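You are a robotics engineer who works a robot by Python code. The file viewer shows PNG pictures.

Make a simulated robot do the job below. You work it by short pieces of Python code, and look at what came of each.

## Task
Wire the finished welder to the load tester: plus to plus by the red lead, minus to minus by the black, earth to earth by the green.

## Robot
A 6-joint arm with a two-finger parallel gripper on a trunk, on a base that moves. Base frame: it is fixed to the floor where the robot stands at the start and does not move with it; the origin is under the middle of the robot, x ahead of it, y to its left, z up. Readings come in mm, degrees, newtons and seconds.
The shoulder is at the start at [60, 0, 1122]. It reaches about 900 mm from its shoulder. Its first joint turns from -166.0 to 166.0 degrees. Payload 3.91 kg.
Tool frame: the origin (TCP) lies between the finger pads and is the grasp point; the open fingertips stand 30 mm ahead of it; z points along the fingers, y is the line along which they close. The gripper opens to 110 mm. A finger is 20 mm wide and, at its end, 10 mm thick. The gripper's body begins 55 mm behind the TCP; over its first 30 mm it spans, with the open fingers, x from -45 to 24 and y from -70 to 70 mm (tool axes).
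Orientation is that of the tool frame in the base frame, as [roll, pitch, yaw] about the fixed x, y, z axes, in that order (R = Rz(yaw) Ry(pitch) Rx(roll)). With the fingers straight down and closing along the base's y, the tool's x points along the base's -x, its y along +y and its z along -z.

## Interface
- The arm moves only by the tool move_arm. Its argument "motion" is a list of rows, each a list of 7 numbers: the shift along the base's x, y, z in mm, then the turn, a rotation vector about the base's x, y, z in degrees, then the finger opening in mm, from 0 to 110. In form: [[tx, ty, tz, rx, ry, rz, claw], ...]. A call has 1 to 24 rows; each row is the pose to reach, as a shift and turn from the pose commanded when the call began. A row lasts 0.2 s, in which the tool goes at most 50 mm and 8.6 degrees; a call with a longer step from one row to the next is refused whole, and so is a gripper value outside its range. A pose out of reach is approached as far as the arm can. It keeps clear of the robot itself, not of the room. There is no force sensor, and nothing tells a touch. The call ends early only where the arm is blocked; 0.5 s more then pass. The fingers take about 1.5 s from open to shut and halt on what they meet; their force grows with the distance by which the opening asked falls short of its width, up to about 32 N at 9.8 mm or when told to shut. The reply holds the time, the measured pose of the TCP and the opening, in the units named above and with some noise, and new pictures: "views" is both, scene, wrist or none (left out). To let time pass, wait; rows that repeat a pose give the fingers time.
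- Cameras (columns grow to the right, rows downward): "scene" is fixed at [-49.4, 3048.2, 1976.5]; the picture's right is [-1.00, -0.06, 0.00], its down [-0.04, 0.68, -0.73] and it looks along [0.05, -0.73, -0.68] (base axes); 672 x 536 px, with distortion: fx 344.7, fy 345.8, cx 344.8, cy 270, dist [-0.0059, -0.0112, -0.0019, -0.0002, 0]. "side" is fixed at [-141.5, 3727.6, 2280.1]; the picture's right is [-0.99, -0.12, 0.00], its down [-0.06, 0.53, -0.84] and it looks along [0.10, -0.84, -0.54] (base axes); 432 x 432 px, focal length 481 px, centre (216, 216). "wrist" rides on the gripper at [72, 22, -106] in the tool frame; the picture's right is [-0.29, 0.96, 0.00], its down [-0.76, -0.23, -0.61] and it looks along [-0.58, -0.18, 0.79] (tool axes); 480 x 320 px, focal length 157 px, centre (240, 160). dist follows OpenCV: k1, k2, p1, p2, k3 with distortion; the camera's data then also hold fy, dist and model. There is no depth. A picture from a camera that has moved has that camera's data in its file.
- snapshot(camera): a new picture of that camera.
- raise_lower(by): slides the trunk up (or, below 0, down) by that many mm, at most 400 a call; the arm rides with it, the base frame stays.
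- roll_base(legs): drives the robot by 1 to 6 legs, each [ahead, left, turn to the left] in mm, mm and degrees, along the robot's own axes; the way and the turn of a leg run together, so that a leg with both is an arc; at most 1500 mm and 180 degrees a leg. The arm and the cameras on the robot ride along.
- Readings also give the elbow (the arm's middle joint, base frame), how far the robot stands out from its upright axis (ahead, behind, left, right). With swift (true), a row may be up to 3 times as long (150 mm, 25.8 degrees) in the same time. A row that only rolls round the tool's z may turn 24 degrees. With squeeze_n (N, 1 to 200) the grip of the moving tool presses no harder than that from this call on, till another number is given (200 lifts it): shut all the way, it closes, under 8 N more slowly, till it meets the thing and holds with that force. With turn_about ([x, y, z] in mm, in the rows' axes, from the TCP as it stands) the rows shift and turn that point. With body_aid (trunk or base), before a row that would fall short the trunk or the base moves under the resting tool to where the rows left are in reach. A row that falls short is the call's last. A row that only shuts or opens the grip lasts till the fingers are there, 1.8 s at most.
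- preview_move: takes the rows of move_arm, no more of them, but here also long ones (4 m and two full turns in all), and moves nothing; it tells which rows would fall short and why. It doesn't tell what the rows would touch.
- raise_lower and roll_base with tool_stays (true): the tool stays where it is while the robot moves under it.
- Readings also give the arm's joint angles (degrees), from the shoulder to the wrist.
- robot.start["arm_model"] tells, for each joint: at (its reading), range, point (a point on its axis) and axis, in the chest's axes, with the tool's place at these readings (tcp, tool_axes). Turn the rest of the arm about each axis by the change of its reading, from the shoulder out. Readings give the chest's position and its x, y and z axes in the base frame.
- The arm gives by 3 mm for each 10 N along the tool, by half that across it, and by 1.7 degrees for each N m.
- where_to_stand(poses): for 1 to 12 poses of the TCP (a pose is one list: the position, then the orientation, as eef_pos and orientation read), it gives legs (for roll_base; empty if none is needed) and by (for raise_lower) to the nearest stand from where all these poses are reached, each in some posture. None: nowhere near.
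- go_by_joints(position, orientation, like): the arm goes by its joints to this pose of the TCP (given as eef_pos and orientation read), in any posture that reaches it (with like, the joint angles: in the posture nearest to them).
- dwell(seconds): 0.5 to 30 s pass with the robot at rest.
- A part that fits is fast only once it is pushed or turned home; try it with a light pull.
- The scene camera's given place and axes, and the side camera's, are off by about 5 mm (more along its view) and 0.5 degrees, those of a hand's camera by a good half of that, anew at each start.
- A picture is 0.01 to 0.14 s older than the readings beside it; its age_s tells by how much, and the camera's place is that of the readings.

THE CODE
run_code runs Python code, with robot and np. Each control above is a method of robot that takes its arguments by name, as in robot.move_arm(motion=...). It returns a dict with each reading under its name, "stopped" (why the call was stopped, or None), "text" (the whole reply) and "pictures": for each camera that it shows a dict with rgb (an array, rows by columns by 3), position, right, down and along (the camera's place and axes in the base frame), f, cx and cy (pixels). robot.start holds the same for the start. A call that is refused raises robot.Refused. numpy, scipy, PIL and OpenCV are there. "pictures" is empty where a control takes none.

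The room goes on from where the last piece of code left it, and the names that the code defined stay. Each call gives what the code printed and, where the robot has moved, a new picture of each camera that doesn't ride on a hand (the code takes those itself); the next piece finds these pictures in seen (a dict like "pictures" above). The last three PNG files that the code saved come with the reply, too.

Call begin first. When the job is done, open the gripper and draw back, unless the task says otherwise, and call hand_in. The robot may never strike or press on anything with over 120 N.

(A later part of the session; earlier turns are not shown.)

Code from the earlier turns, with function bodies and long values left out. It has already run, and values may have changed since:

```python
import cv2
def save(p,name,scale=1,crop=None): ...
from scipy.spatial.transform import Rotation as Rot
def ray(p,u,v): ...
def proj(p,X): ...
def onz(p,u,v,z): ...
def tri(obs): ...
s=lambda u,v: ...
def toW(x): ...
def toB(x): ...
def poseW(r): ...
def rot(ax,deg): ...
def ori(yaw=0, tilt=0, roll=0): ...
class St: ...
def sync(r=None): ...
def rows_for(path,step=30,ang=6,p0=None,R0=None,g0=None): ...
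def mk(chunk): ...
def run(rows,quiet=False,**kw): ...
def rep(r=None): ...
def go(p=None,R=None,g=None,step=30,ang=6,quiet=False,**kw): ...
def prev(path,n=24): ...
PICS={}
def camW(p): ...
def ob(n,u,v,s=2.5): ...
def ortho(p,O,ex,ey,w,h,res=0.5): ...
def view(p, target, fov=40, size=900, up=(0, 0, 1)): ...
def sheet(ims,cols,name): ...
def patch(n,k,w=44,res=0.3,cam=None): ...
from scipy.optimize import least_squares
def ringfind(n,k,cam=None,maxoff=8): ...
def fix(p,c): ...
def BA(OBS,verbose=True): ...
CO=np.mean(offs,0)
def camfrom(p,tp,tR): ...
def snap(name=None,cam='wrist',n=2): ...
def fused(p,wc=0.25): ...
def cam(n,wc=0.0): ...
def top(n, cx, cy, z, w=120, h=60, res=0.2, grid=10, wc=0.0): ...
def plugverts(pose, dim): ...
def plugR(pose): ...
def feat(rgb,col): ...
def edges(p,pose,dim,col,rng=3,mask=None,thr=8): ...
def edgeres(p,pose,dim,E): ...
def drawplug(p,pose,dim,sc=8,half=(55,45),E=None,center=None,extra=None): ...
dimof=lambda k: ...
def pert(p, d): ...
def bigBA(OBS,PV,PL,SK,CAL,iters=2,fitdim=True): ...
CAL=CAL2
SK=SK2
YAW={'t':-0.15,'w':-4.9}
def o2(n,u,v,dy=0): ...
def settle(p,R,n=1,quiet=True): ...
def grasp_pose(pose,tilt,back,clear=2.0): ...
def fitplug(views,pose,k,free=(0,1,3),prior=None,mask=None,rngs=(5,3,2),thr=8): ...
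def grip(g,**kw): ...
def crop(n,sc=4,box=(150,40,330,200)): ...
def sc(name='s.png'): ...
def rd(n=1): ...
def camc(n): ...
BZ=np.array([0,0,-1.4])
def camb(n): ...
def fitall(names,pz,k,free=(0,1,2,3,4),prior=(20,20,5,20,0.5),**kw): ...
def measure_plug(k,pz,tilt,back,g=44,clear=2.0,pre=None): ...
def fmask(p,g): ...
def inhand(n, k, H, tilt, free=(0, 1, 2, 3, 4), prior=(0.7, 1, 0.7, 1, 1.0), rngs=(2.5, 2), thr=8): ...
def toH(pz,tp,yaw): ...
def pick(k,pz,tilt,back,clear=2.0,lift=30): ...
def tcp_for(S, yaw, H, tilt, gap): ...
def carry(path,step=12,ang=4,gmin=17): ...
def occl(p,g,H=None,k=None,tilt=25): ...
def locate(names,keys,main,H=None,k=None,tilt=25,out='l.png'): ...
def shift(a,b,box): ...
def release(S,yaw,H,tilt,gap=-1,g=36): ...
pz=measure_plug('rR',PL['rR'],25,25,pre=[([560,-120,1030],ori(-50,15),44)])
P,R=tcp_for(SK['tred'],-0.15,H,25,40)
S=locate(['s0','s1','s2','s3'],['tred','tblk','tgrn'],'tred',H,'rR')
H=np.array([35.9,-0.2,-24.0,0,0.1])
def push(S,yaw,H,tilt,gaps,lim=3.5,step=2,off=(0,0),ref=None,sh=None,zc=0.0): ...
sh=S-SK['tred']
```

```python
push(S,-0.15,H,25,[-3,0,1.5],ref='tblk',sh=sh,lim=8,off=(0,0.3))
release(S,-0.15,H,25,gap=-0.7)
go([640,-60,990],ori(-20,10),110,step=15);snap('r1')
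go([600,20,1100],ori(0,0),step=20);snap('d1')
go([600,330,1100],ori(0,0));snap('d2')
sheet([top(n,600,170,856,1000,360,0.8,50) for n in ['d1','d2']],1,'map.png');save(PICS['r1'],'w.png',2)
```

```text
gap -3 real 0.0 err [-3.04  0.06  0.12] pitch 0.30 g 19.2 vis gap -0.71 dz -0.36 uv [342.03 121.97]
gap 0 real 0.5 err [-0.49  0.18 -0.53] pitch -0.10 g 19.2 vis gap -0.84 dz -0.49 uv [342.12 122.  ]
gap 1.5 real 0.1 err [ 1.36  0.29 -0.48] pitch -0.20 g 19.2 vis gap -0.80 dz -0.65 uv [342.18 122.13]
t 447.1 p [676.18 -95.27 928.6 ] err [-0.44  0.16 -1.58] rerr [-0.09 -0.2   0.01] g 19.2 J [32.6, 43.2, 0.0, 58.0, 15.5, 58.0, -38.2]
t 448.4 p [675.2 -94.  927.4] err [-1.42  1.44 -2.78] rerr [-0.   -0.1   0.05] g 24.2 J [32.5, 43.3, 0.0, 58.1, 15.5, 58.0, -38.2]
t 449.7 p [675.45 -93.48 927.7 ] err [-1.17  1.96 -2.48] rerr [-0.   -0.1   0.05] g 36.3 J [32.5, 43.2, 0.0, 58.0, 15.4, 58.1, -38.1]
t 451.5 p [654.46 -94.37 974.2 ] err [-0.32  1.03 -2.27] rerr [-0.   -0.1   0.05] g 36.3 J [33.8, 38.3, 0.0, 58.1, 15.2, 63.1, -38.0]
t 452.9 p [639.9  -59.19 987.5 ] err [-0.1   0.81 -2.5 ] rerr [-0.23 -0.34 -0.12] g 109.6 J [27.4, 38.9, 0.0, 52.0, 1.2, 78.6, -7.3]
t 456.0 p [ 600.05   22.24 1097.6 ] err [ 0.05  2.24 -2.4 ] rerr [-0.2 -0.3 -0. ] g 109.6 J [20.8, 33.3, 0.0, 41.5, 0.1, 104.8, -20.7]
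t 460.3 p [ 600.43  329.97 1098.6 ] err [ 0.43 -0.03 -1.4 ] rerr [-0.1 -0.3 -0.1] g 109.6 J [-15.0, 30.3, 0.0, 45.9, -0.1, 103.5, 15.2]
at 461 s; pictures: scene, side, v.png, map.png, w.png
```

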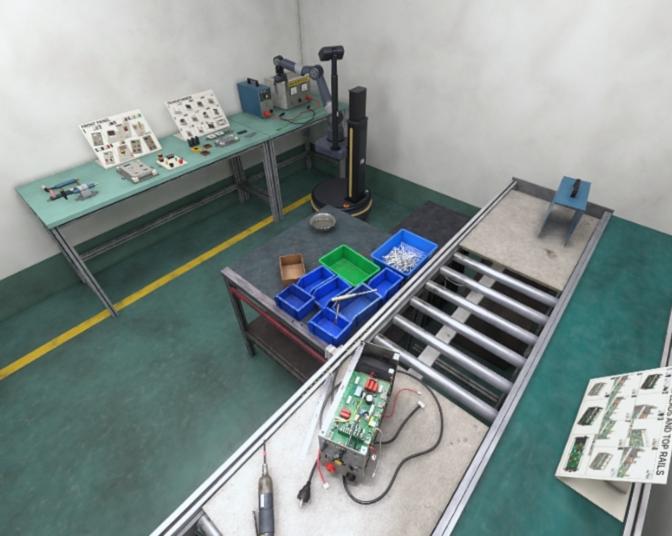

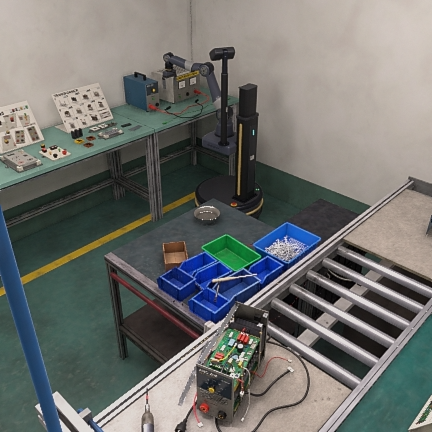

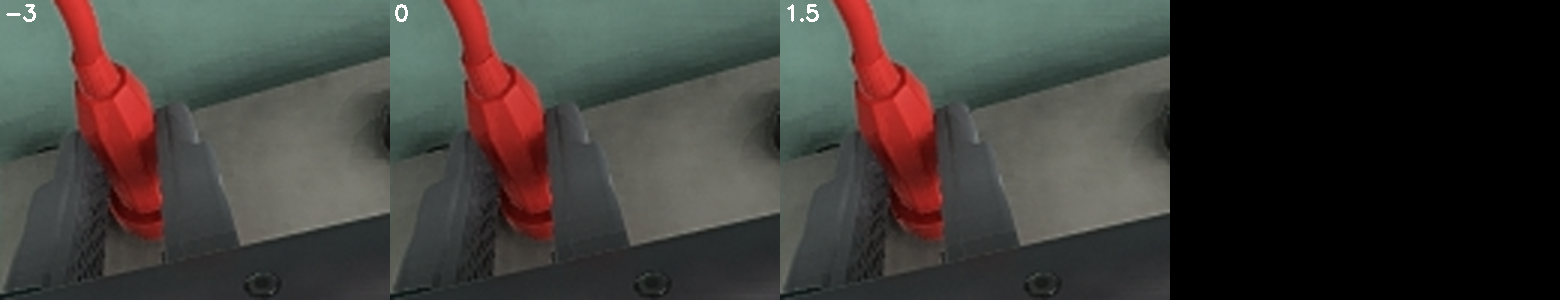

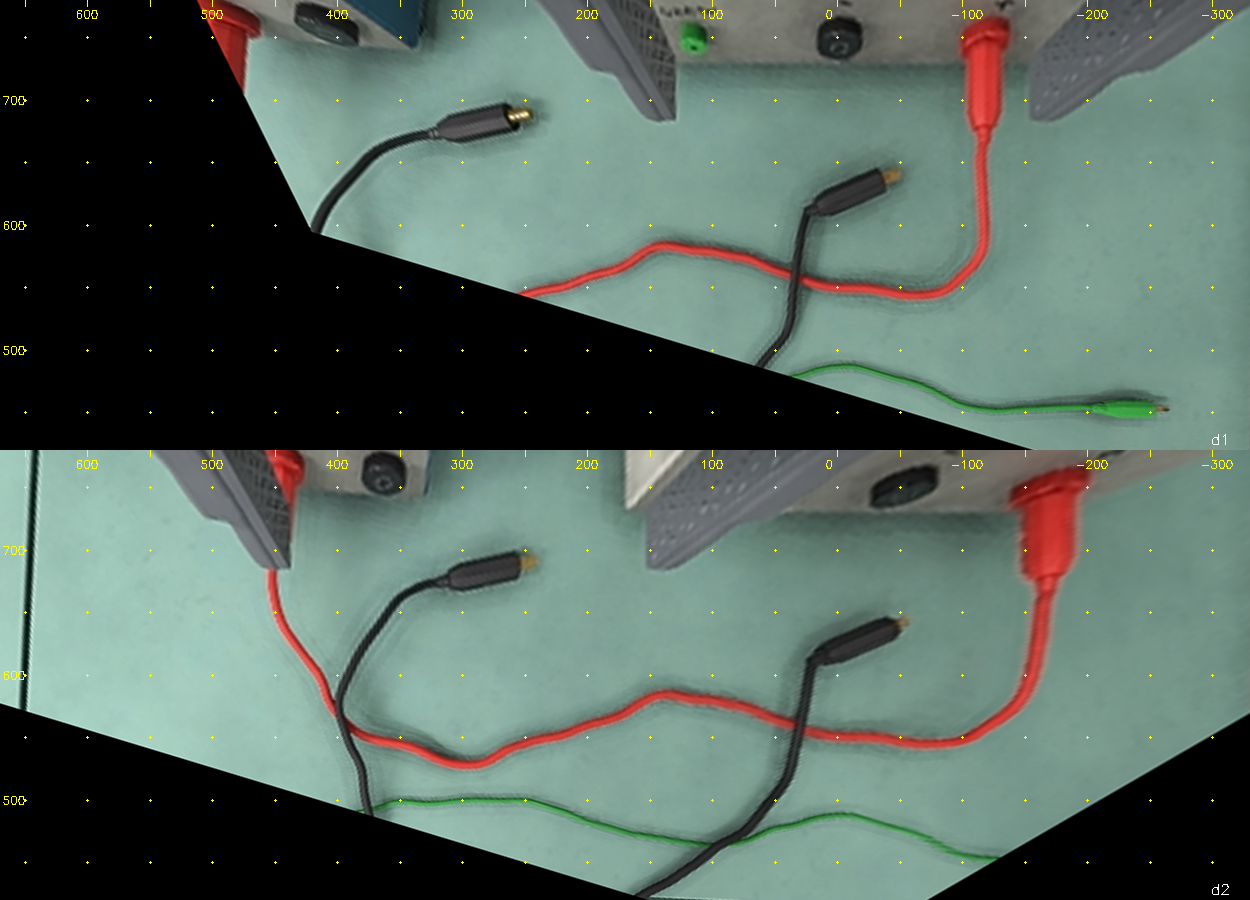

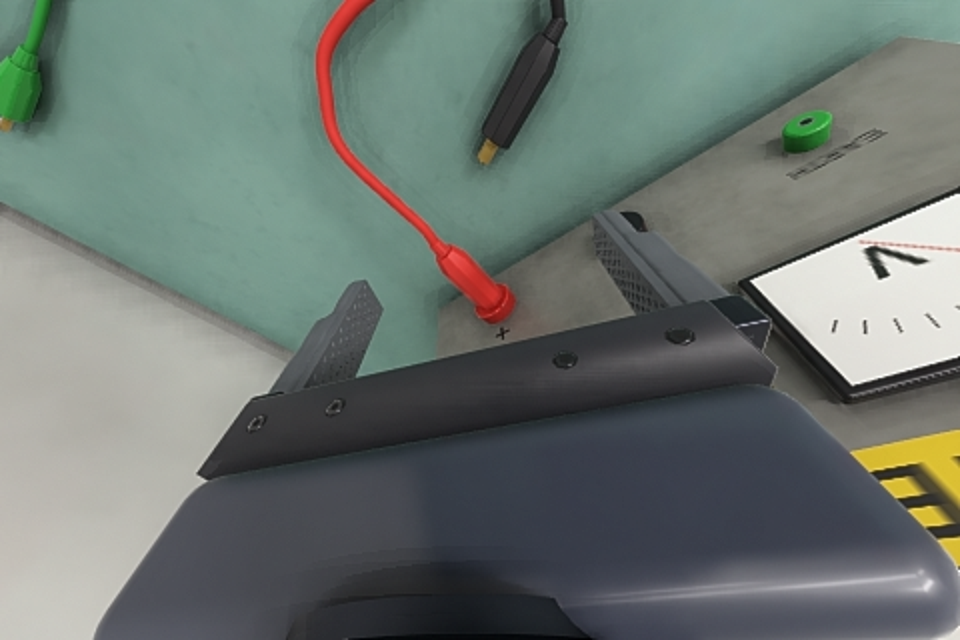

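```python
p=fix(camfrom(PICS['d3'],np.zeros(3),np.eye(3)),CAL)
for x0 in (18,24):
  for uv in [(126,199),(352,150),(99,239),(388,186),(103,242),(75,275),(48,319),(390,194),(430,237),(479,292)]:
    o,dv=ray(p,*uv);print(uv,o+dv*(x0-o[0])/dv[0],end=' | ')
  print()
pz,EE=fitplug([camb('d2'),camb('d1')],[685,258,860,-77,0],'kL')
def boxd(X,c,yaw,h):
    Y=np.abs((X-c)@rot('z',yaw))-h
    return np.linalg.norm(np.maximum(Y,0),axis=1)+np.minimum(Y.max(1),0)
dW=rot('z',-4.9)
OBST={'welder':(SK['wgrn']*[1,1,0]+dW@[17+150,0,0]+[0,0,968],-4.9,[150,67,118]),'tester':(np.array([728+130,4,980.]),0,[130,168,130]),
'knob':(np.array([733,398,1034.]),-4.9,[12,13,13]),'meters':(np.array([722,4,1008.]),0,[7,115,35])}
for k in SK: OBST[k]=(SK[k]+rot('z',YAW[k[0]])@[9,0,0],YAW[k[0]],[9,16,16] if 'grn' not in k else [9,9,9])
def addplug(k): OBST['plug_'+k]=(SK[k]+rot('z',YAW[k[0]])@[-33,0,0],YAW[k[0]],[33,10,10] if 'grn' not in k else [23,7,7])
addplug('wred');addplug('tred')
def boxpts(x,y,z,n=7): return np.array([[a,b,c] for a in np.linspace(*x,n) for b in np.linspace(*y,n) for c in np.linspace(*z,n)])
def clearance(P,R,g=44,skip=()):
    parts={'fing':np.r_[boxpts((-10,10),(g/2,g/2+15),(-55,30),4),boxpts((-10,10),(-g/2-15,-g/2),(-55,30),4)],'rail':boxpts((-45,24),(-57,57),(-85,-55),9),'body':boxpts((-45,30),(-57,57),(-140,-85),9),'wrist':boxpts((-45,45),(-45,45),(-250,-140)),'cam':boxpts((57,92),(2,42),(-126,-96),4)}
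    out=[]
    for a,X in parts.items():
        X=P+X@R.T
        for k,(c,y,h) in OBST.items():
            if k not in skip: out.append((round(float(boxd(X,c,y,np.array(h)).min()),1),a,k))
    print(sorted(out)[:5])
for t in (20,25):
    P,R=grasp_pose(pz,t,25);d=plugR([0,0,0,pz[3],0])[:,0]
    clearance(P,R);clearance(P+[0,0,25],R);clearance(P+45*d+[0,0,25],R);clearance(P+45*d+[0,0,55],R)
```

```text
(126, 199) [ 18.   -61.14 -50.21] | (352, 150) [ 18.    57.62 -51.25] | (99, 239) [ 18.   -60.2  -72.98] | (388, 186) [ 18.    57.43 -72.28] | (103, 242) [ 18.   -56.35 -74.83] | (75, 275) [ 18.   -59.46 -86.79] | (48, 319) [ 18.   -57.76 -98.81] | (390, 194) [ 18.    55.98 -75.28] | (430, 237) [ 18.    55.61 -88.74] | (479, 292) [ 18.    55.   -99.31] | 
(126, 199) [ 24.   -51.29 -57.04] | (352, 150) [ 24.    53.38 -57.97] | (99, 239) [ 24.   -50.46 -77.12] | (388, 186) [ 24.    53.21 -76.5 ] | (103, 242) [ 24.   -47.07 -78.75] | (75, 275) [ 24.   -49.82 -89.29] | (48, 319) [ 24.   -48.32 -99.88] | (390, 194) [ 24.    51.93 -79.14] | (430, 237) [ 24.    51.6  -91.01] | (479, 292) [  24.     51.06 -100.32] | 
kL fit [683.54 257.31 860.   -77.56   0.  ] n [16, 25] rms 0.16
[(11.3, 'rail', 'wblk'), (12.7, 'body', 'welder'), (12.7, 'rail', 'welder'), (18.4, 'wrist', 'knob'), (19.1, 'body', 'knob')]
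[(10.3, 'body', 'knob'), (12.7, 'body', 'welder'), (12.7, 'rail', 'welder'), (18.4, 'wrist', 'knob'), (24.7, 'wrist', 'welder')]
[(12.7, 'body', 'welder'), (22.7, 'rail', 'welder'), (24.8, 'wrist', 'welder'), (31.0, 'cam', 'wgrn'), (31.2, 'cam', 'welder')]
[(12.7, 'body', 'welder'), (21.3, 'cam', 'knob'), (22.7, 'rail', 'welder'), (24.8, 'wrist', 'welder'), (31.2, 'cam', 'welder')]
[(7.0, 'rail', 'wblk'), (12.7, 'body', 'welder'), (12.7, 'rail', 'welder'), (17.2, 'body', 'wgrn'), (18.3, 'wrist', 'knob')]
[(7.3, 'body', 'knob'), (12.7, 'body', 'welder'), (12.7, 'rail', 'welder'), (18.3, 'wrist', 'knob'), (24.9, 'wrist', 'welder')]
[(12.7, 'body', 'welder'), (16.4, 'rail', 'welder'), (21.8, 'wrist', 'knob'), (24.7, 'wrist', 'welder'), (28.7, 'cam', 'wgrn')]
[(12.7, 'body', 'welder'), (16.4, 'rail', 'welder'), (21.4, 'cam', 'knob'), (24.7, 'wrist', 'welder'), (31.0, 'wrist', 'knob')]
at 461 s; pictures: none, as the robot has not moved
```

```python
for t in (20,22,25):
    P,R=grasp_pose(pz,t,25);Hh=toH(pz,P,pz[3]);P,R=tcp_for(SK['wblk'],-4.9,Hh,t,-1);clearance(P+BZ,R,40)
TL=22
pz=measure_plug('kL',pz,TL,25,g=40,pre=[([600,300,1020],ori(-60,15),40),([630,255,950],ori(-77,TL),40)]);rep()
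```

```text
[(12.7, 'rail', 'knob'), (12.9, 'body', 'knob'), (13.5, 'fing', 'wblk'), (24.6, 'fing', 'wred'), (25.5, 'rail', 'wgrn')]
[(13.6, 'fing', 'wblk'), (16.4, 'rail', 'knob'), (17.1, 'body', 'knob'), (24.6, 'fing', 'wred'), (26.9, 'fing', 'plug_wred')]
[(13.8, 'fing', 'wblk'), (21.8, 'rail', 'knob'), (23.5, 'body', 'knob'), (24.7, 'fing', 'wred'), (26.9, 'fing', 'plug_wred')]
kL fit [684.3  257.11 860.   -77.66   0.  ] n [53] rms 0.12
kL fit [684.28 257.3  859.65 -77.65   0.27] n [52, 56, 33] rms 0.29
bias [ 0.53  0.8  -1.51]
t 470.9 p [677.47 290.5  908.3 ] err [ 0.55 -0.33 -1.66] rerr [-0.41  0.    0.13] g 40.5 J [-17.0, 45.5, 0.0, 56.9, -22.6, 80.2, 99.0]
at 471 s; pictures: scene, side, v.png
```

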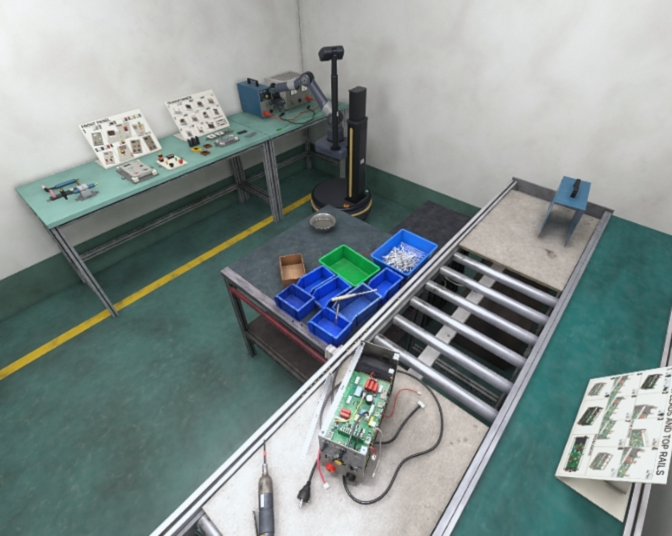

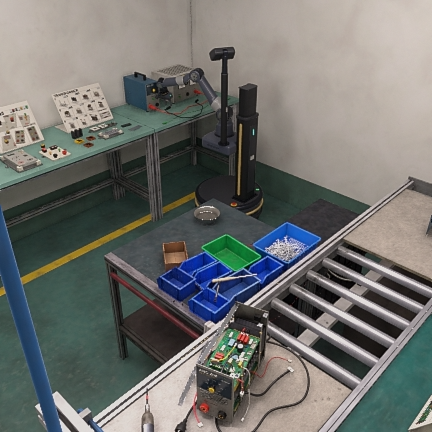

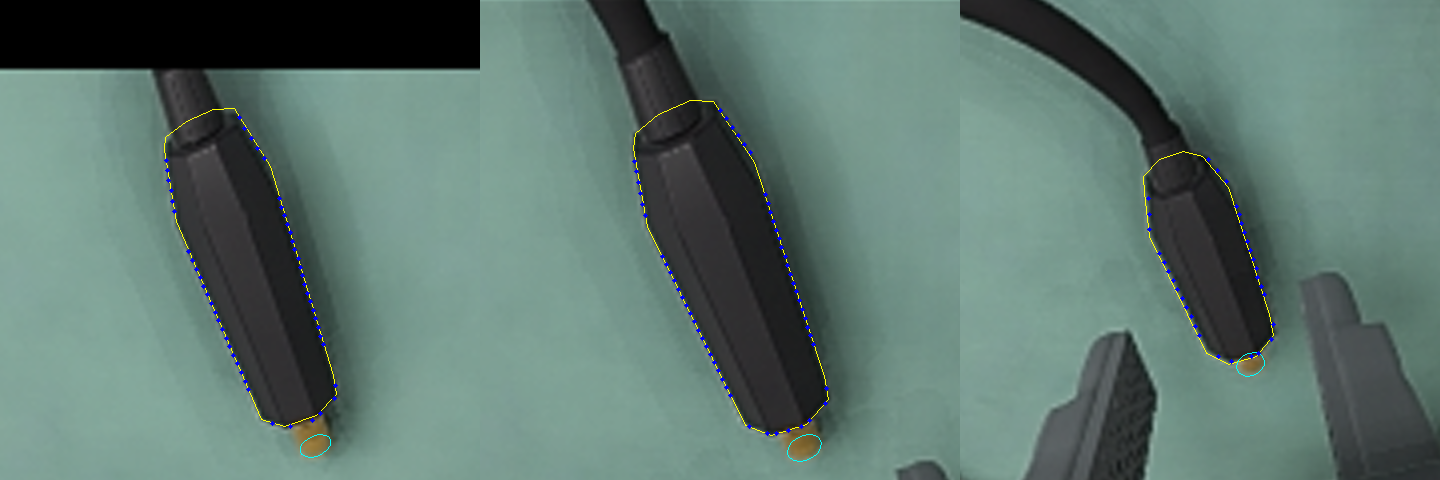

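```python
H=pick('kL',pz,TL,25,lift=15)
P,R=tcp_for(SK['wblk'],-4.9,H,TL,40);print(P)
carry([([650,295,915],ori(-65,TL)),([635,305,925],ori(-35,TL)),([635,315,930],R),(P+[0,-45,10],R)])
snap('s0');go(P+[0,-45,45],step=8,quiet=True);snap('s1');go(P+[0,-5,50],step=8,quiet=True);snap('s2');go(P+[-5,-3,0],step=8);snap('s3')
S=locate(['s0','s1','s2','s3'],['wblk','wgrn'],'wblk',H,'kL',TL)
H2,im=inhand('s3','kL',H,TL,thr=4)
sheet([crop(n,3,(150,20,350,200)) for n in ['s0','s1','s2','s3']],2,'v2.png')
```

```text
expected [ 34.66  -0.   -23.91   0.     0.27]
kL fit [ 35.47   0.37 -24.24  -0.26   0.2 ] n [34] rms 0.18
t 474.7 p [676.49 292.5  883.9 ] err [-0.38  1.34 -1.06] rerr [-0.43  0.09  0.08] g 19.6 J [-17.1, 46.9, 0.0, 58.9, -22.9, 77.2, 100.5]
kL fit [ 35.27  -0.29 -24.24   0.01  -0.01] n [14] rms 0.3
t 476.6 p [676.99 292.47 898.4 ] err [ 0.12  1.31 -1.56] rerr [-0.41  0.    0.12] g 19.6 J [-17.1, 46.1, 0.0, 57.7, -22.7, 79.0, 99.7]
kL fit [ 35.18  -0.16 -24.17   0.13  -0.17] n [15] rms 0.34
[649.53 368.9  925.8 ]
t 483.9 p [649.73 323.78 934.8 ] err [ 0.19 -0.13 -1.  ] rerr [-0.1  -0.13 -0.21] g 19.6 J [-16.0, 29.8, 0.0, 77.7, -10.3, 52.0, 26.2]
t 491.6 p [643.48 365.4  924.3 ] err [-1.05 -0.5  -1.5 ] rerr [-0.2  -0.12 -0.25] g 19.6 J [-21.1, 31.6, 0.0, 77.0, -12.6, 51.9, 32.5]
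shift [-0.42  0.24  0.21] sd [1.55 0.27 1.08] [('s0', 'wblk', [0.17, -0.05]), ('s1', 'wblk', [-0.21, 0.05])]
kL fit [ 35.18  -0.13 -24.36   0.03  -0.42] n [20] rms 0.13
at 493 s; pictures: scene, side, v.png, l.png, v2.png
```

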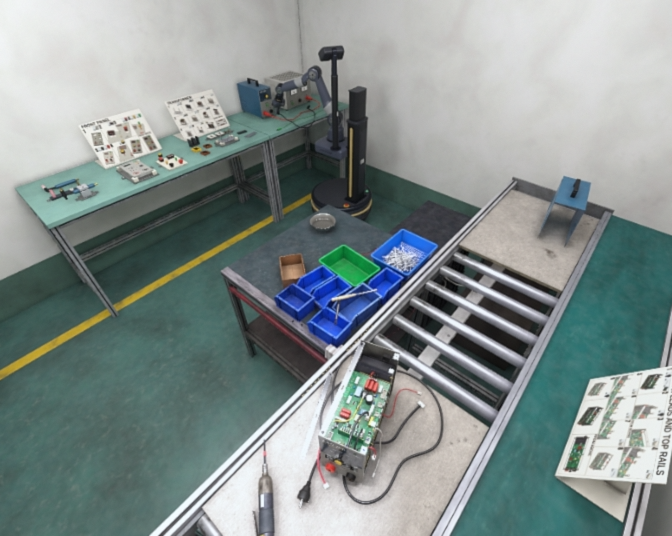

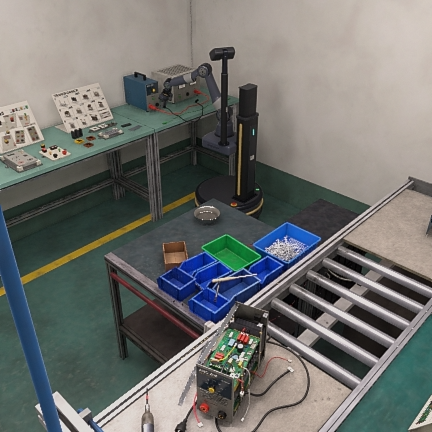

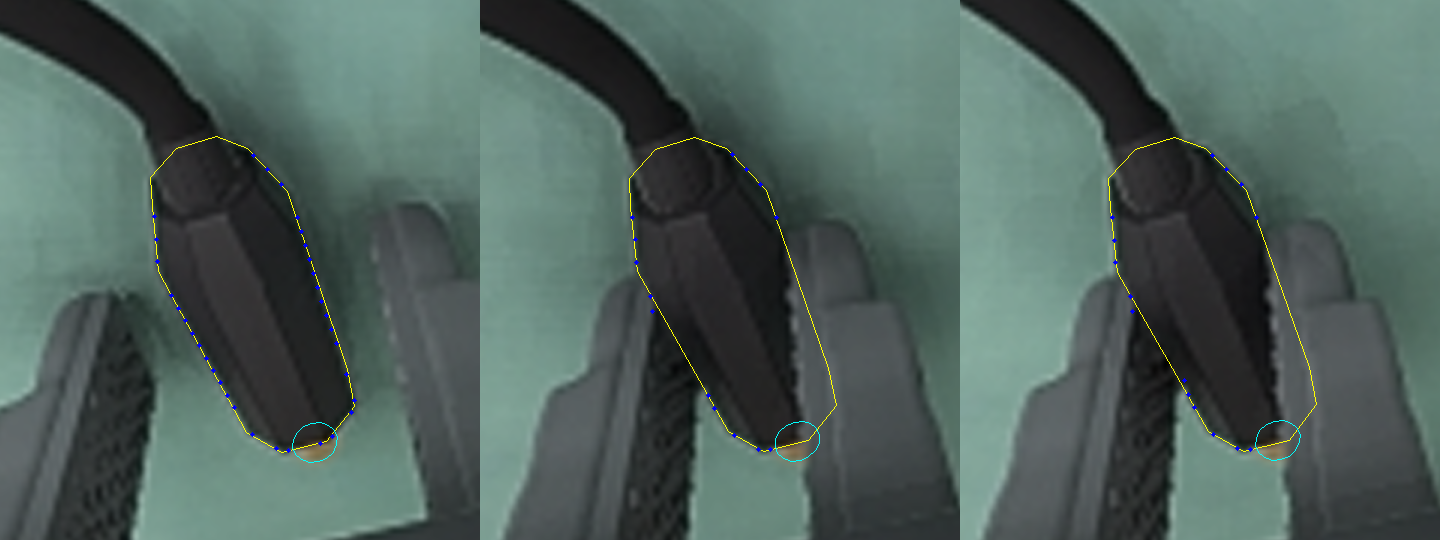

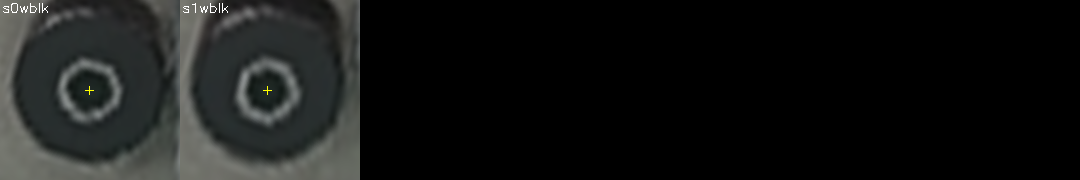

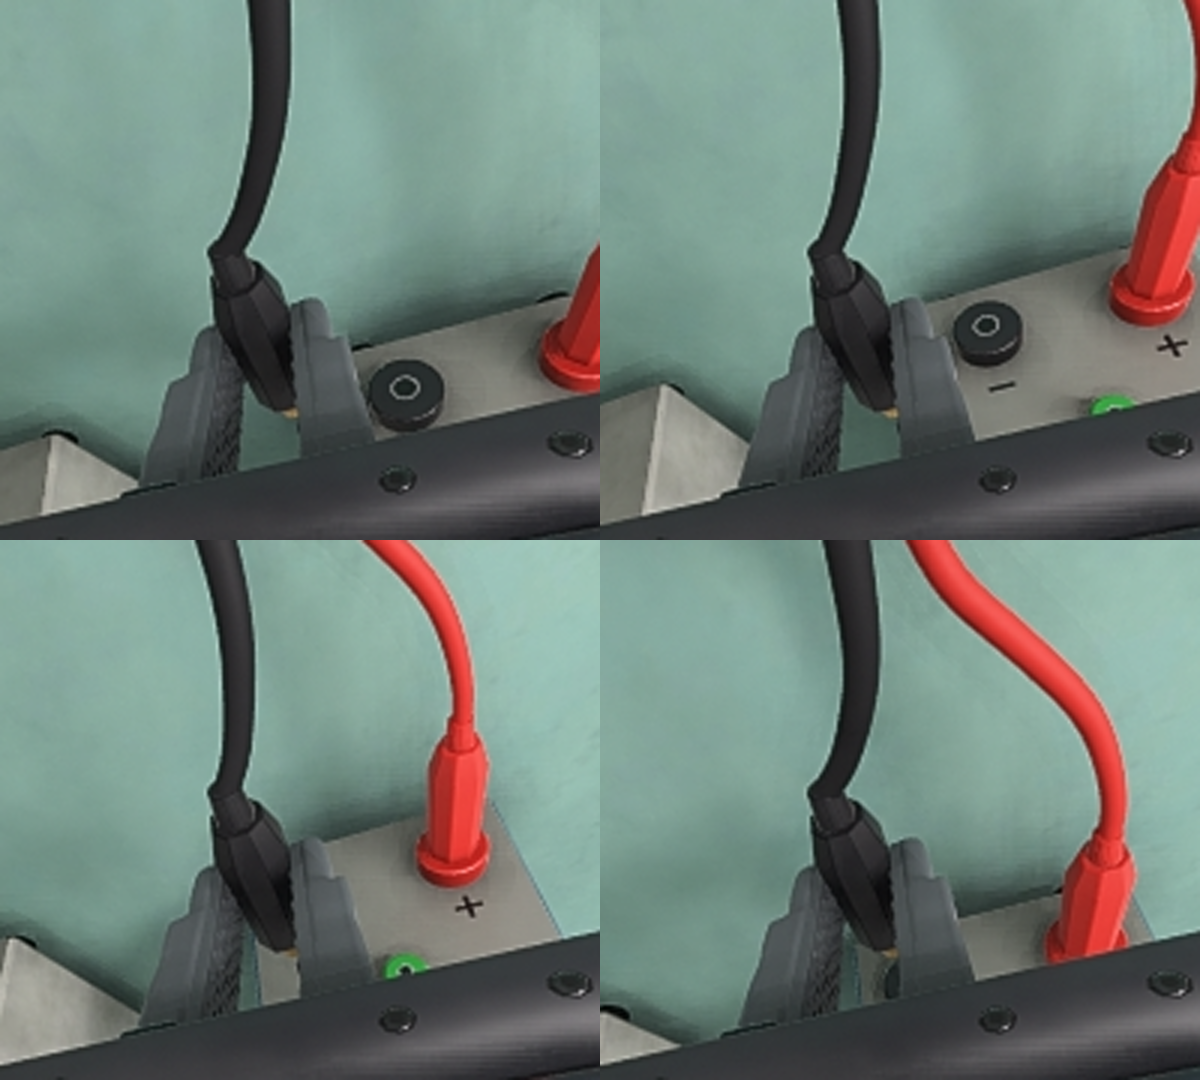

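```python
H=np.array([35.1,-0.1,-24.1,0,0.0]);S=SK['wblk']+[0,0.15,-0.1]
push(S,-4.9,H,TL,[22,17,14,11,8],lim=3.0,zc=0.2)
```

```text
gap 22 real 22.7 err [-0.67  0.18 -0.26] pitch -0.10 g 19.6 
gap 17 real 18.1 err [-1.09  0.8  -0.28] pitch -0.10 g 19.6 
gap 14 real 15.9 err [-1.94  1.31  0.1 ] pitch -0.10 g 19.6 
gap 11 real 12.1 err [-1.11  1.83 -0.13] pitch -0.20 g 19.6 
gap 8 real 10.3 err [-2.3   0.46 -0.59] pitch -0.10 g 19.6
at 501 s; pictures: scene, side, v.png
```

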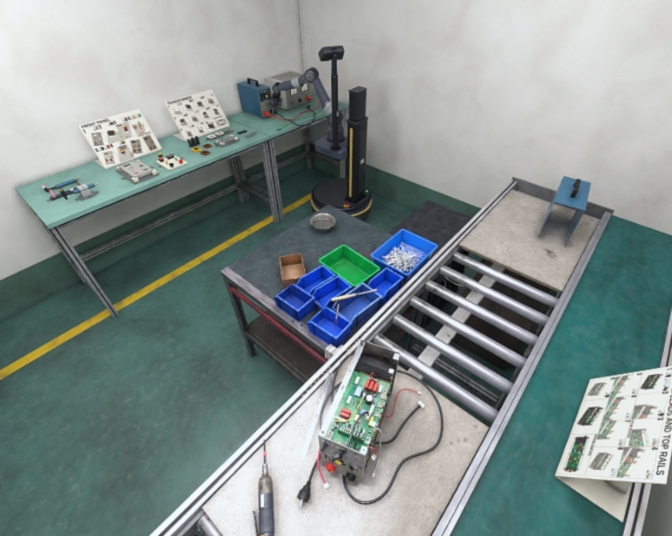

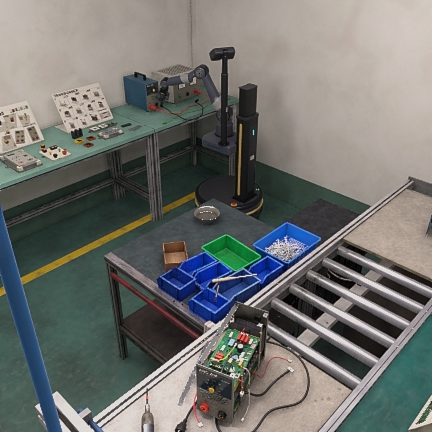

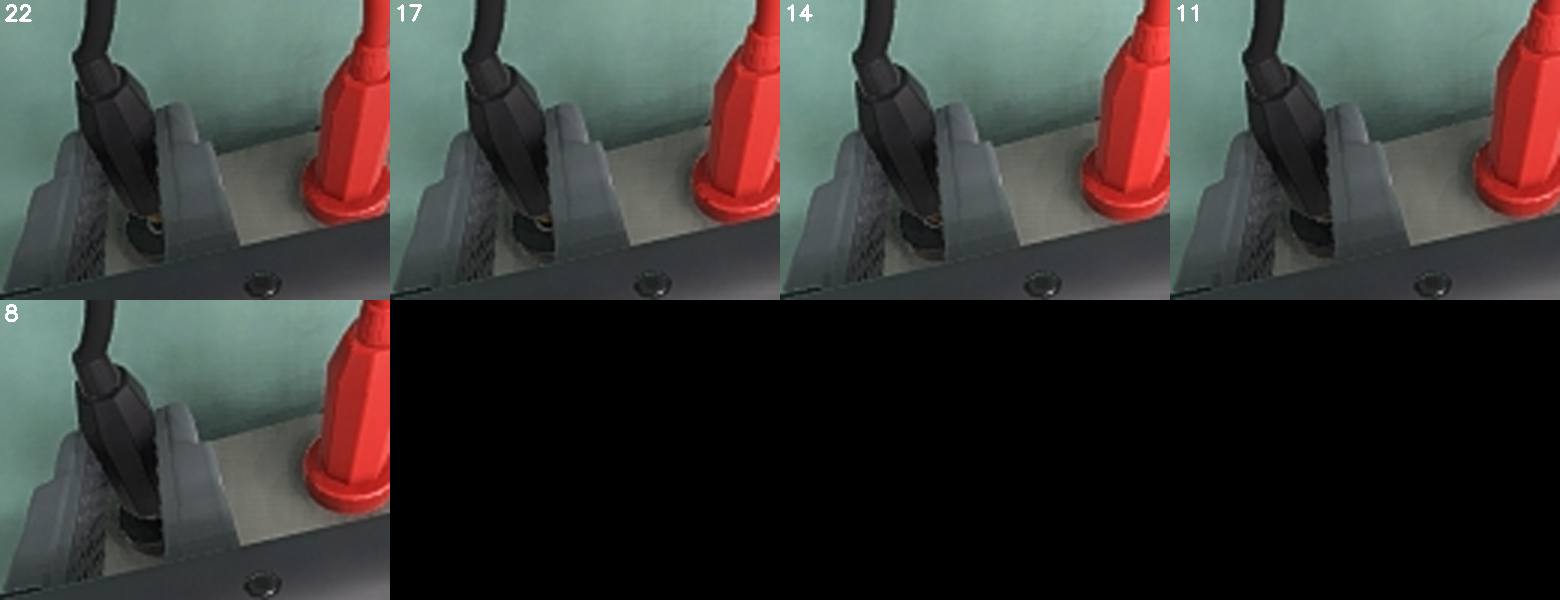

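```python
gaps=[5,2,0,-2,-3.5,-5,-6.5,-8]
for g in gaps: PICS.pop('i%g'%g,None)
push(S,-4.9,H,TL,gaps,lim=7.2,zc=0.2,off=(0,-0.2))
for g in [11,8]+gaps:
    if 'i%g'%g in PICS: print(g,shift('i8','i%g'%g,(292,132,322,160)))
```

```text
gap 5 real 6.0 err [-1.02  0.    0.04] pitch 0.00 g 19.4 
gap 2 real 5.3 err [-3.25  0.49 -0.21] pitch 0.10 g 19.4 
gap 0 real 3.7 err [-3.69  0.47  0.24] pitch 0.10 g 19.4 
gap -2 real 2.0 err [-4.01  0.22  0.27] pitch 0.30 g 19.4 
gap -3.5 real 0.1 err [-3.62  0.58  0.49] pitch 0.20 g 19.4 
gap -5 real -0.7 err [-4.3   0.67  1.11] pitch 0.30 g 19.4 
gap -6.5 real -1.2 err [-5.35  0.2   0.99] pitch 0.30 g 19.4 
gap -8 real -1.2 err [-6.81 -0.09  0.61] pitch 0.40 g 19.4 
11 [-0.28  0.75]
8 [0. 0.]
5 [ 0.23 -1.84]
2 [ 0.4  -2.64]
0 [ 0.36 -3.15]
-2 [ 0.42 -3.55]
-3.5 [ 0.56 -5.06]
-5 [ 0.72 -5.57]
-6.5 [ 0.76 -5.98]
-8 [ 0.76 -5.99]
at 509 s; pictures: scene, side, v.png
```

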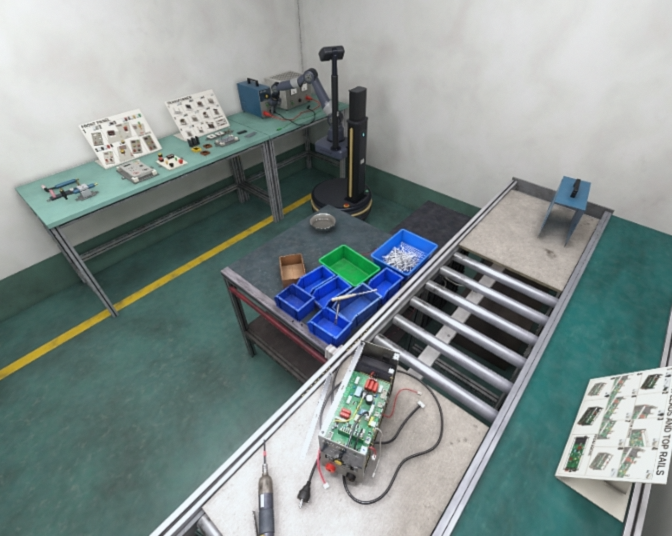

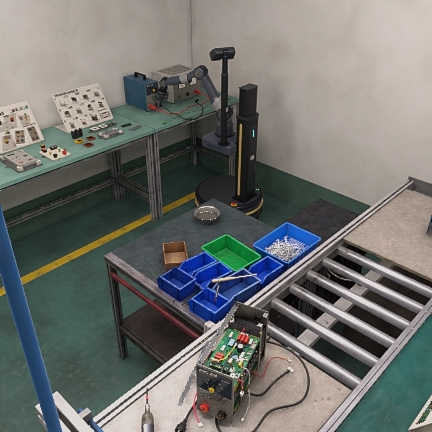

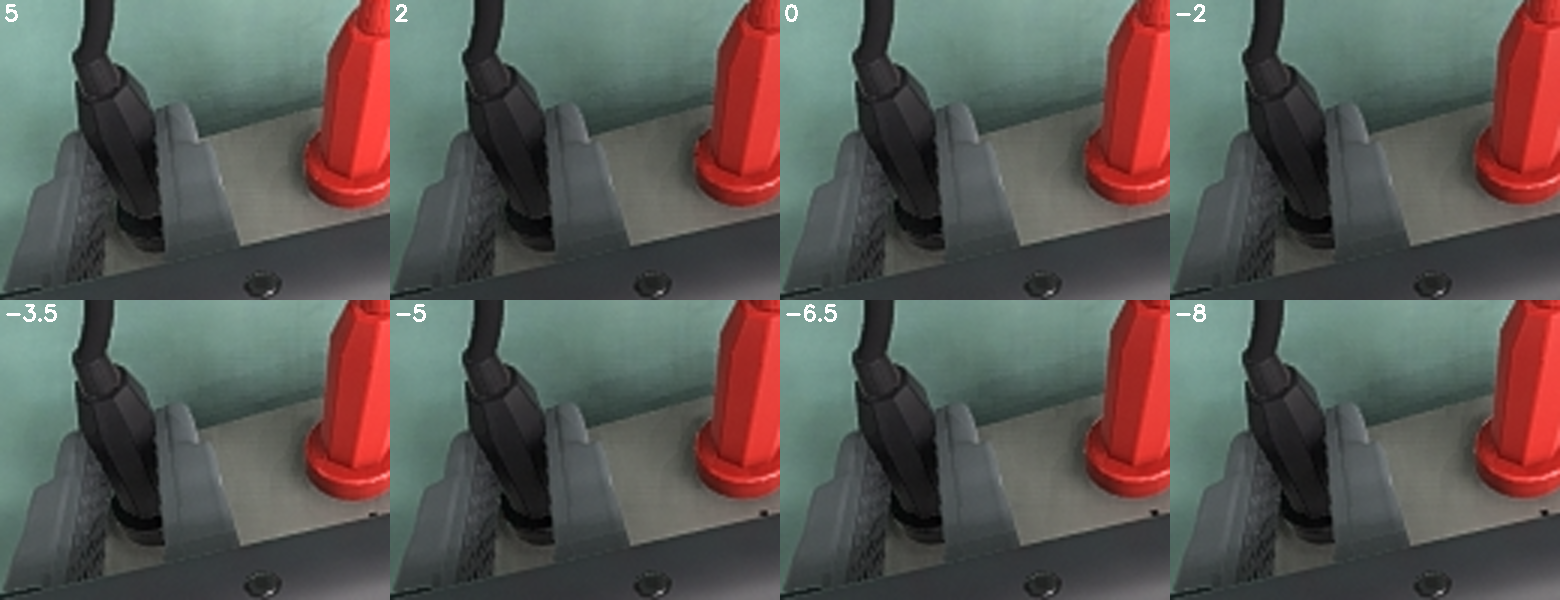

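```python
push(S,-4.9,H,TL,[-3,0,1.5],lim=8,off=(0,0))
for g in [-3,0,1.5]: print(g,shift('i8','i%g'%g,(292,132,322,160)))
release(S,-4.9,H,TL,gap=-1.0);addplug('wblk');snap('r0')
go([600,330,1030],ori(0,10),110,step=20)
go([600,20,1060],ori(0,0),step=25);snap('d1')
sheet([top(n,600,70,856,800,360,0.8,50) for n in ['d1']],1,'map.png');save(PICS['r0'],'w.png',2)
```

```text
gap -3 real -0.7 err [-2.33  0.32 -0.41] pitch 0.20 g 19.4 
gap 0 real -0.7 err [ 0.68  0.78 -1.41] pitch -0.30 g 19.4 
gap 1.5 real -0.8 err [ 2.28  1.38 -1.91] pitch -0.50 g 19.4 
-3 [ 0.75 -5.98]
0 [ 0.75 -6.  ]
1.5 [ 0.8  -5.95]
t 513.0 p [690.68 366.96 923.1 ] err [ 0.16  1.55 -2.63] rerr [-0.03 -0.3  -0.1 ] g 19.4 J [-19.1, 37.9, 0.0, 67.0, -11.0, 55.0, 28.9]
t 514.7 p [692.3  364.92 924.8 ] err [ 1.78 -0.49 -0.93] rerr [-0.1  -0.09 -0.14] g 24.5 J [-19.1, 38.0, 0.0, 66.6, -10.9, 55.5, 28.7]
t 516.4 p [692.33 365.05 924.5 ] err [ 1.81 -0.35 -1.23] rerr [-0.1  -0.09 -0.04] g 36.1 J [-19.1, 38.0, 0.0, 66.6, -10.9, 55.5, 28.8]
t 518.2 p [671.26 367.13 971.4 ] err [ 0.68  0.45 -1.42] rerr [-0.01 -0.1  -0.  ] g 36.1 J [-20.1, 33.0, 0.0, 66.3, -10.7, 60.9, 28.7]
t 520.8 p [ 600.23  331.52 1028.7 ] err [ 0.23  1.52 -1.3 ] rerr [-0.1  -0.2  -0.12] g 109.6 J [-16.2, 24.3, 0.0, 66.9, -2.9, 79.1, 16.7]
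t 524.4 p [ 600.58   20.56 1058.7 ] err [ 0.58  0.56 -1.3 ] rerr [-0.1 -0.5  0.2] g 109.6 J [20.9, 32.6, 0.0, 49.3, 0.2, 97.7, -21.0]
at 525 s; pictures: scene, side, v.png, map.png, w.png
```

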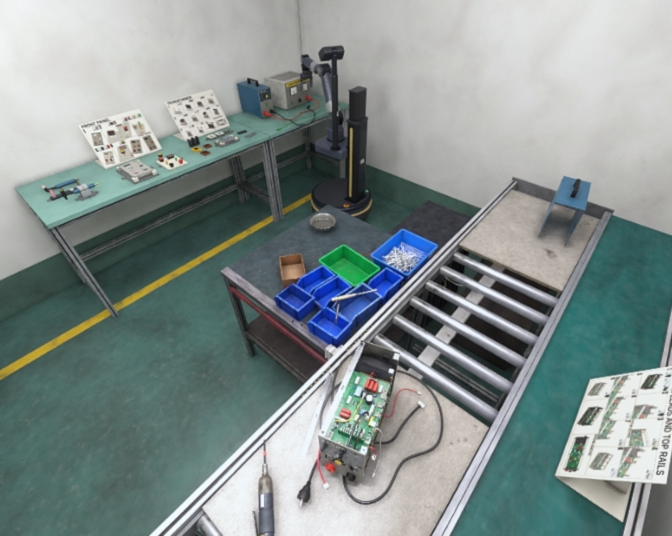

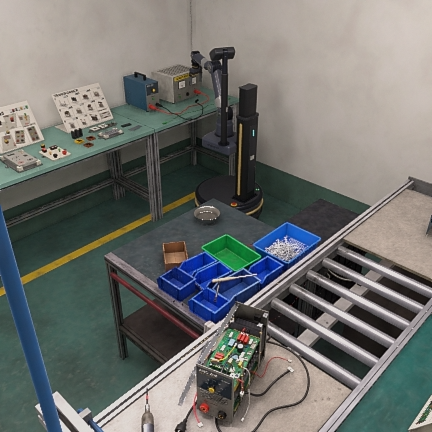

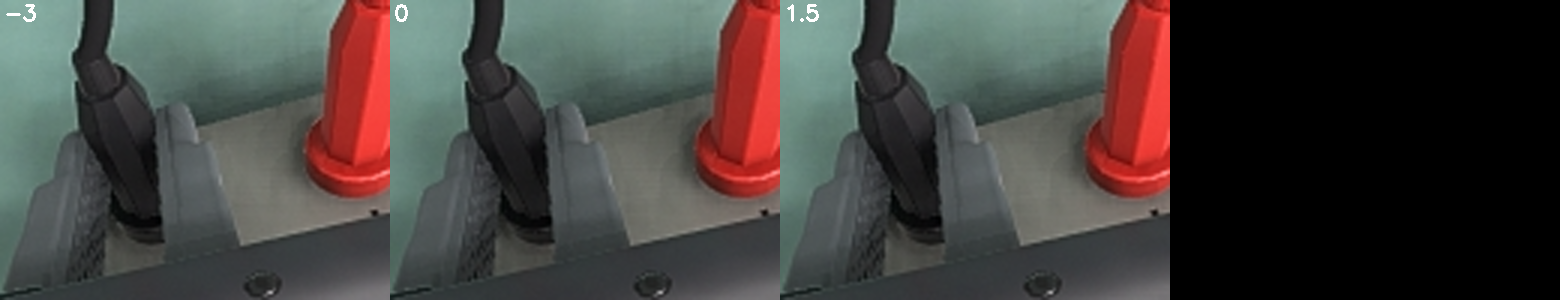

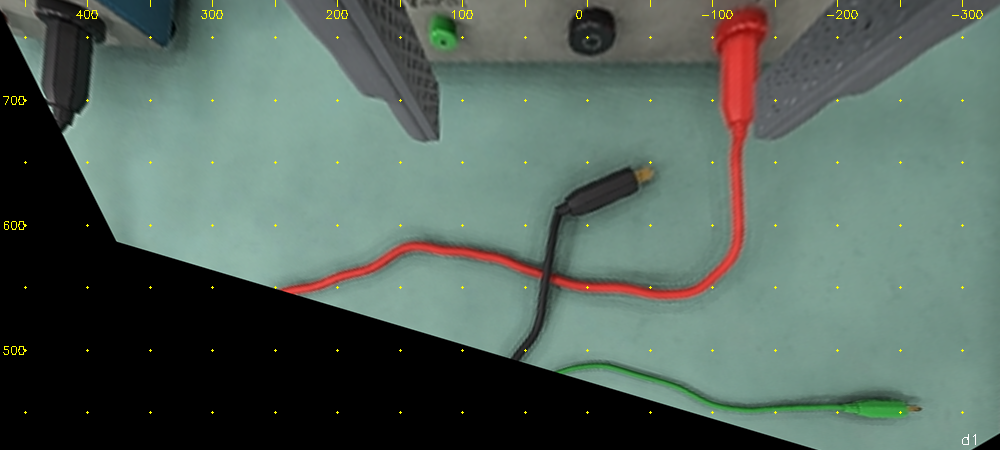

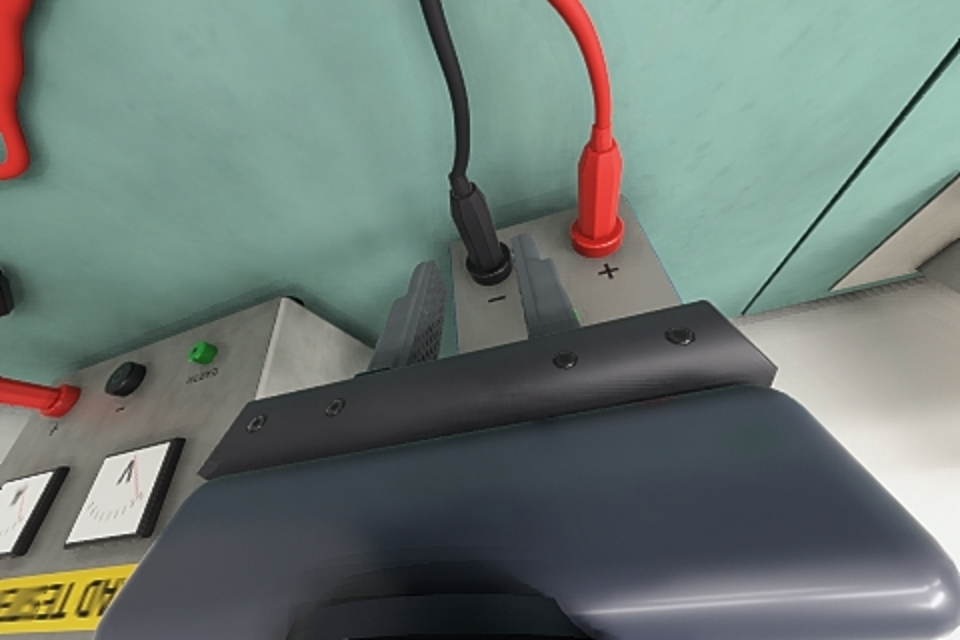

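```python
pz,EE=fitplug([camb('d1')],[636,-36,860,-64,0],'kR')
TL=25
P,R=grasp_pose(pz,TL,25);d=plugR([0,0,0,pz[3],0])[:,0]
clearance(P,R,40);clearance(P+[0,0,25],R,40);clearance(P+45*d+[0,0,25],R,40);clearance(P+45*d+[0,0,55],R,40)
```

```text
kR fit [632.13 -35.03 860.   -66.69   0.  ] n [19] rms 0.06
[(40.9, 'rail', 'meters'), (42.8, 'body', 'meters'), (45.5, 'rail', 'tblk'), (50.8, 'rail', 'tester'), (55.8, 'body', 'tester')]
[(37.8, 'rail', 'meters'), (42.8, 'body', 'meters'), (50.8, 'rail', 'tester'), (52.4, 'fing', 'tblk'), (55.8, 'body', 'tester')]
[(20.0, 'rail', 'meters'), (25.0, 'body', 'meters'), (25.2, 'fing', 'plug_tred'), (33.0, 'rail', 'tester'), (38.0, 'body', 'tester')]
[(20.0, 'rail', 'meters'), (23.1, 'fing', 'plug_tred'), (25.0, 'body', 'meters'), (33.0, 'rail', 'tester'), (38.0, 'body', 'tester')]
at 525 s; pictures: none, as the robot has not moved
```

```python
pz=measure_plug('kR',pz,TL,25,g=40,pre=[([590,-30,1000],ori(-60,20),40)]);rep()
import shutil;shutil.copy('v.png','m.png')
H=pick('kR',pz,TL,25,lift=25)
```

```text
kR fit [633.5  -35.8  860.   -66.58   0.  ] n [53] rms 0.11
kR fit [633.76 -36.   859.45 -66.45   0.91] n [53, 57, 33] rms 0.28
bias [ 0.09  1.51 -1.47]
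t 534.5 p [619.31  -1.31 908.4 ] err [ 0.08  1.53 -1.42] rerr [ 0.09  0.04 -0.02] g 39.8 J [15.2, 33.3, 0.0, 77.9, -23.8, 55.0, 63.0]
expected [ 36.17  -0.   -23.96   0.     0.91]
kR fit [ 36.9    0.2  -24.27   0.02   0.99] n [33] rms 0.23
t 538.3 p [619.26  -1.23 884.7 ] err [-0.05  1.61 -0.12] rerr [ 0.04 -0.08 -0.21] g 19.0 J [15.2, 35.2, 0.0, 79.7, -24.9, 51.7, 64.8]
kR fit [ 36.47  -0.25 -24.67   0.45   1.  ] n [16] rms 0.19
t 540.9 p [619.64  -1.45 909.5 ] err [ 0.34  1.39 -0.32] rerr [ 0.04 -0.08 -0.21] g 19.0 J [15.1, 33.3, 0.0, 77.9, -23.8, 55.1, 63.0]
kR fit [ 36.35  -0.26 -24.62   0.33   0.76] n [18] rms 0.19
at 542 s; pictures: scene, side, m.png, v.png
```

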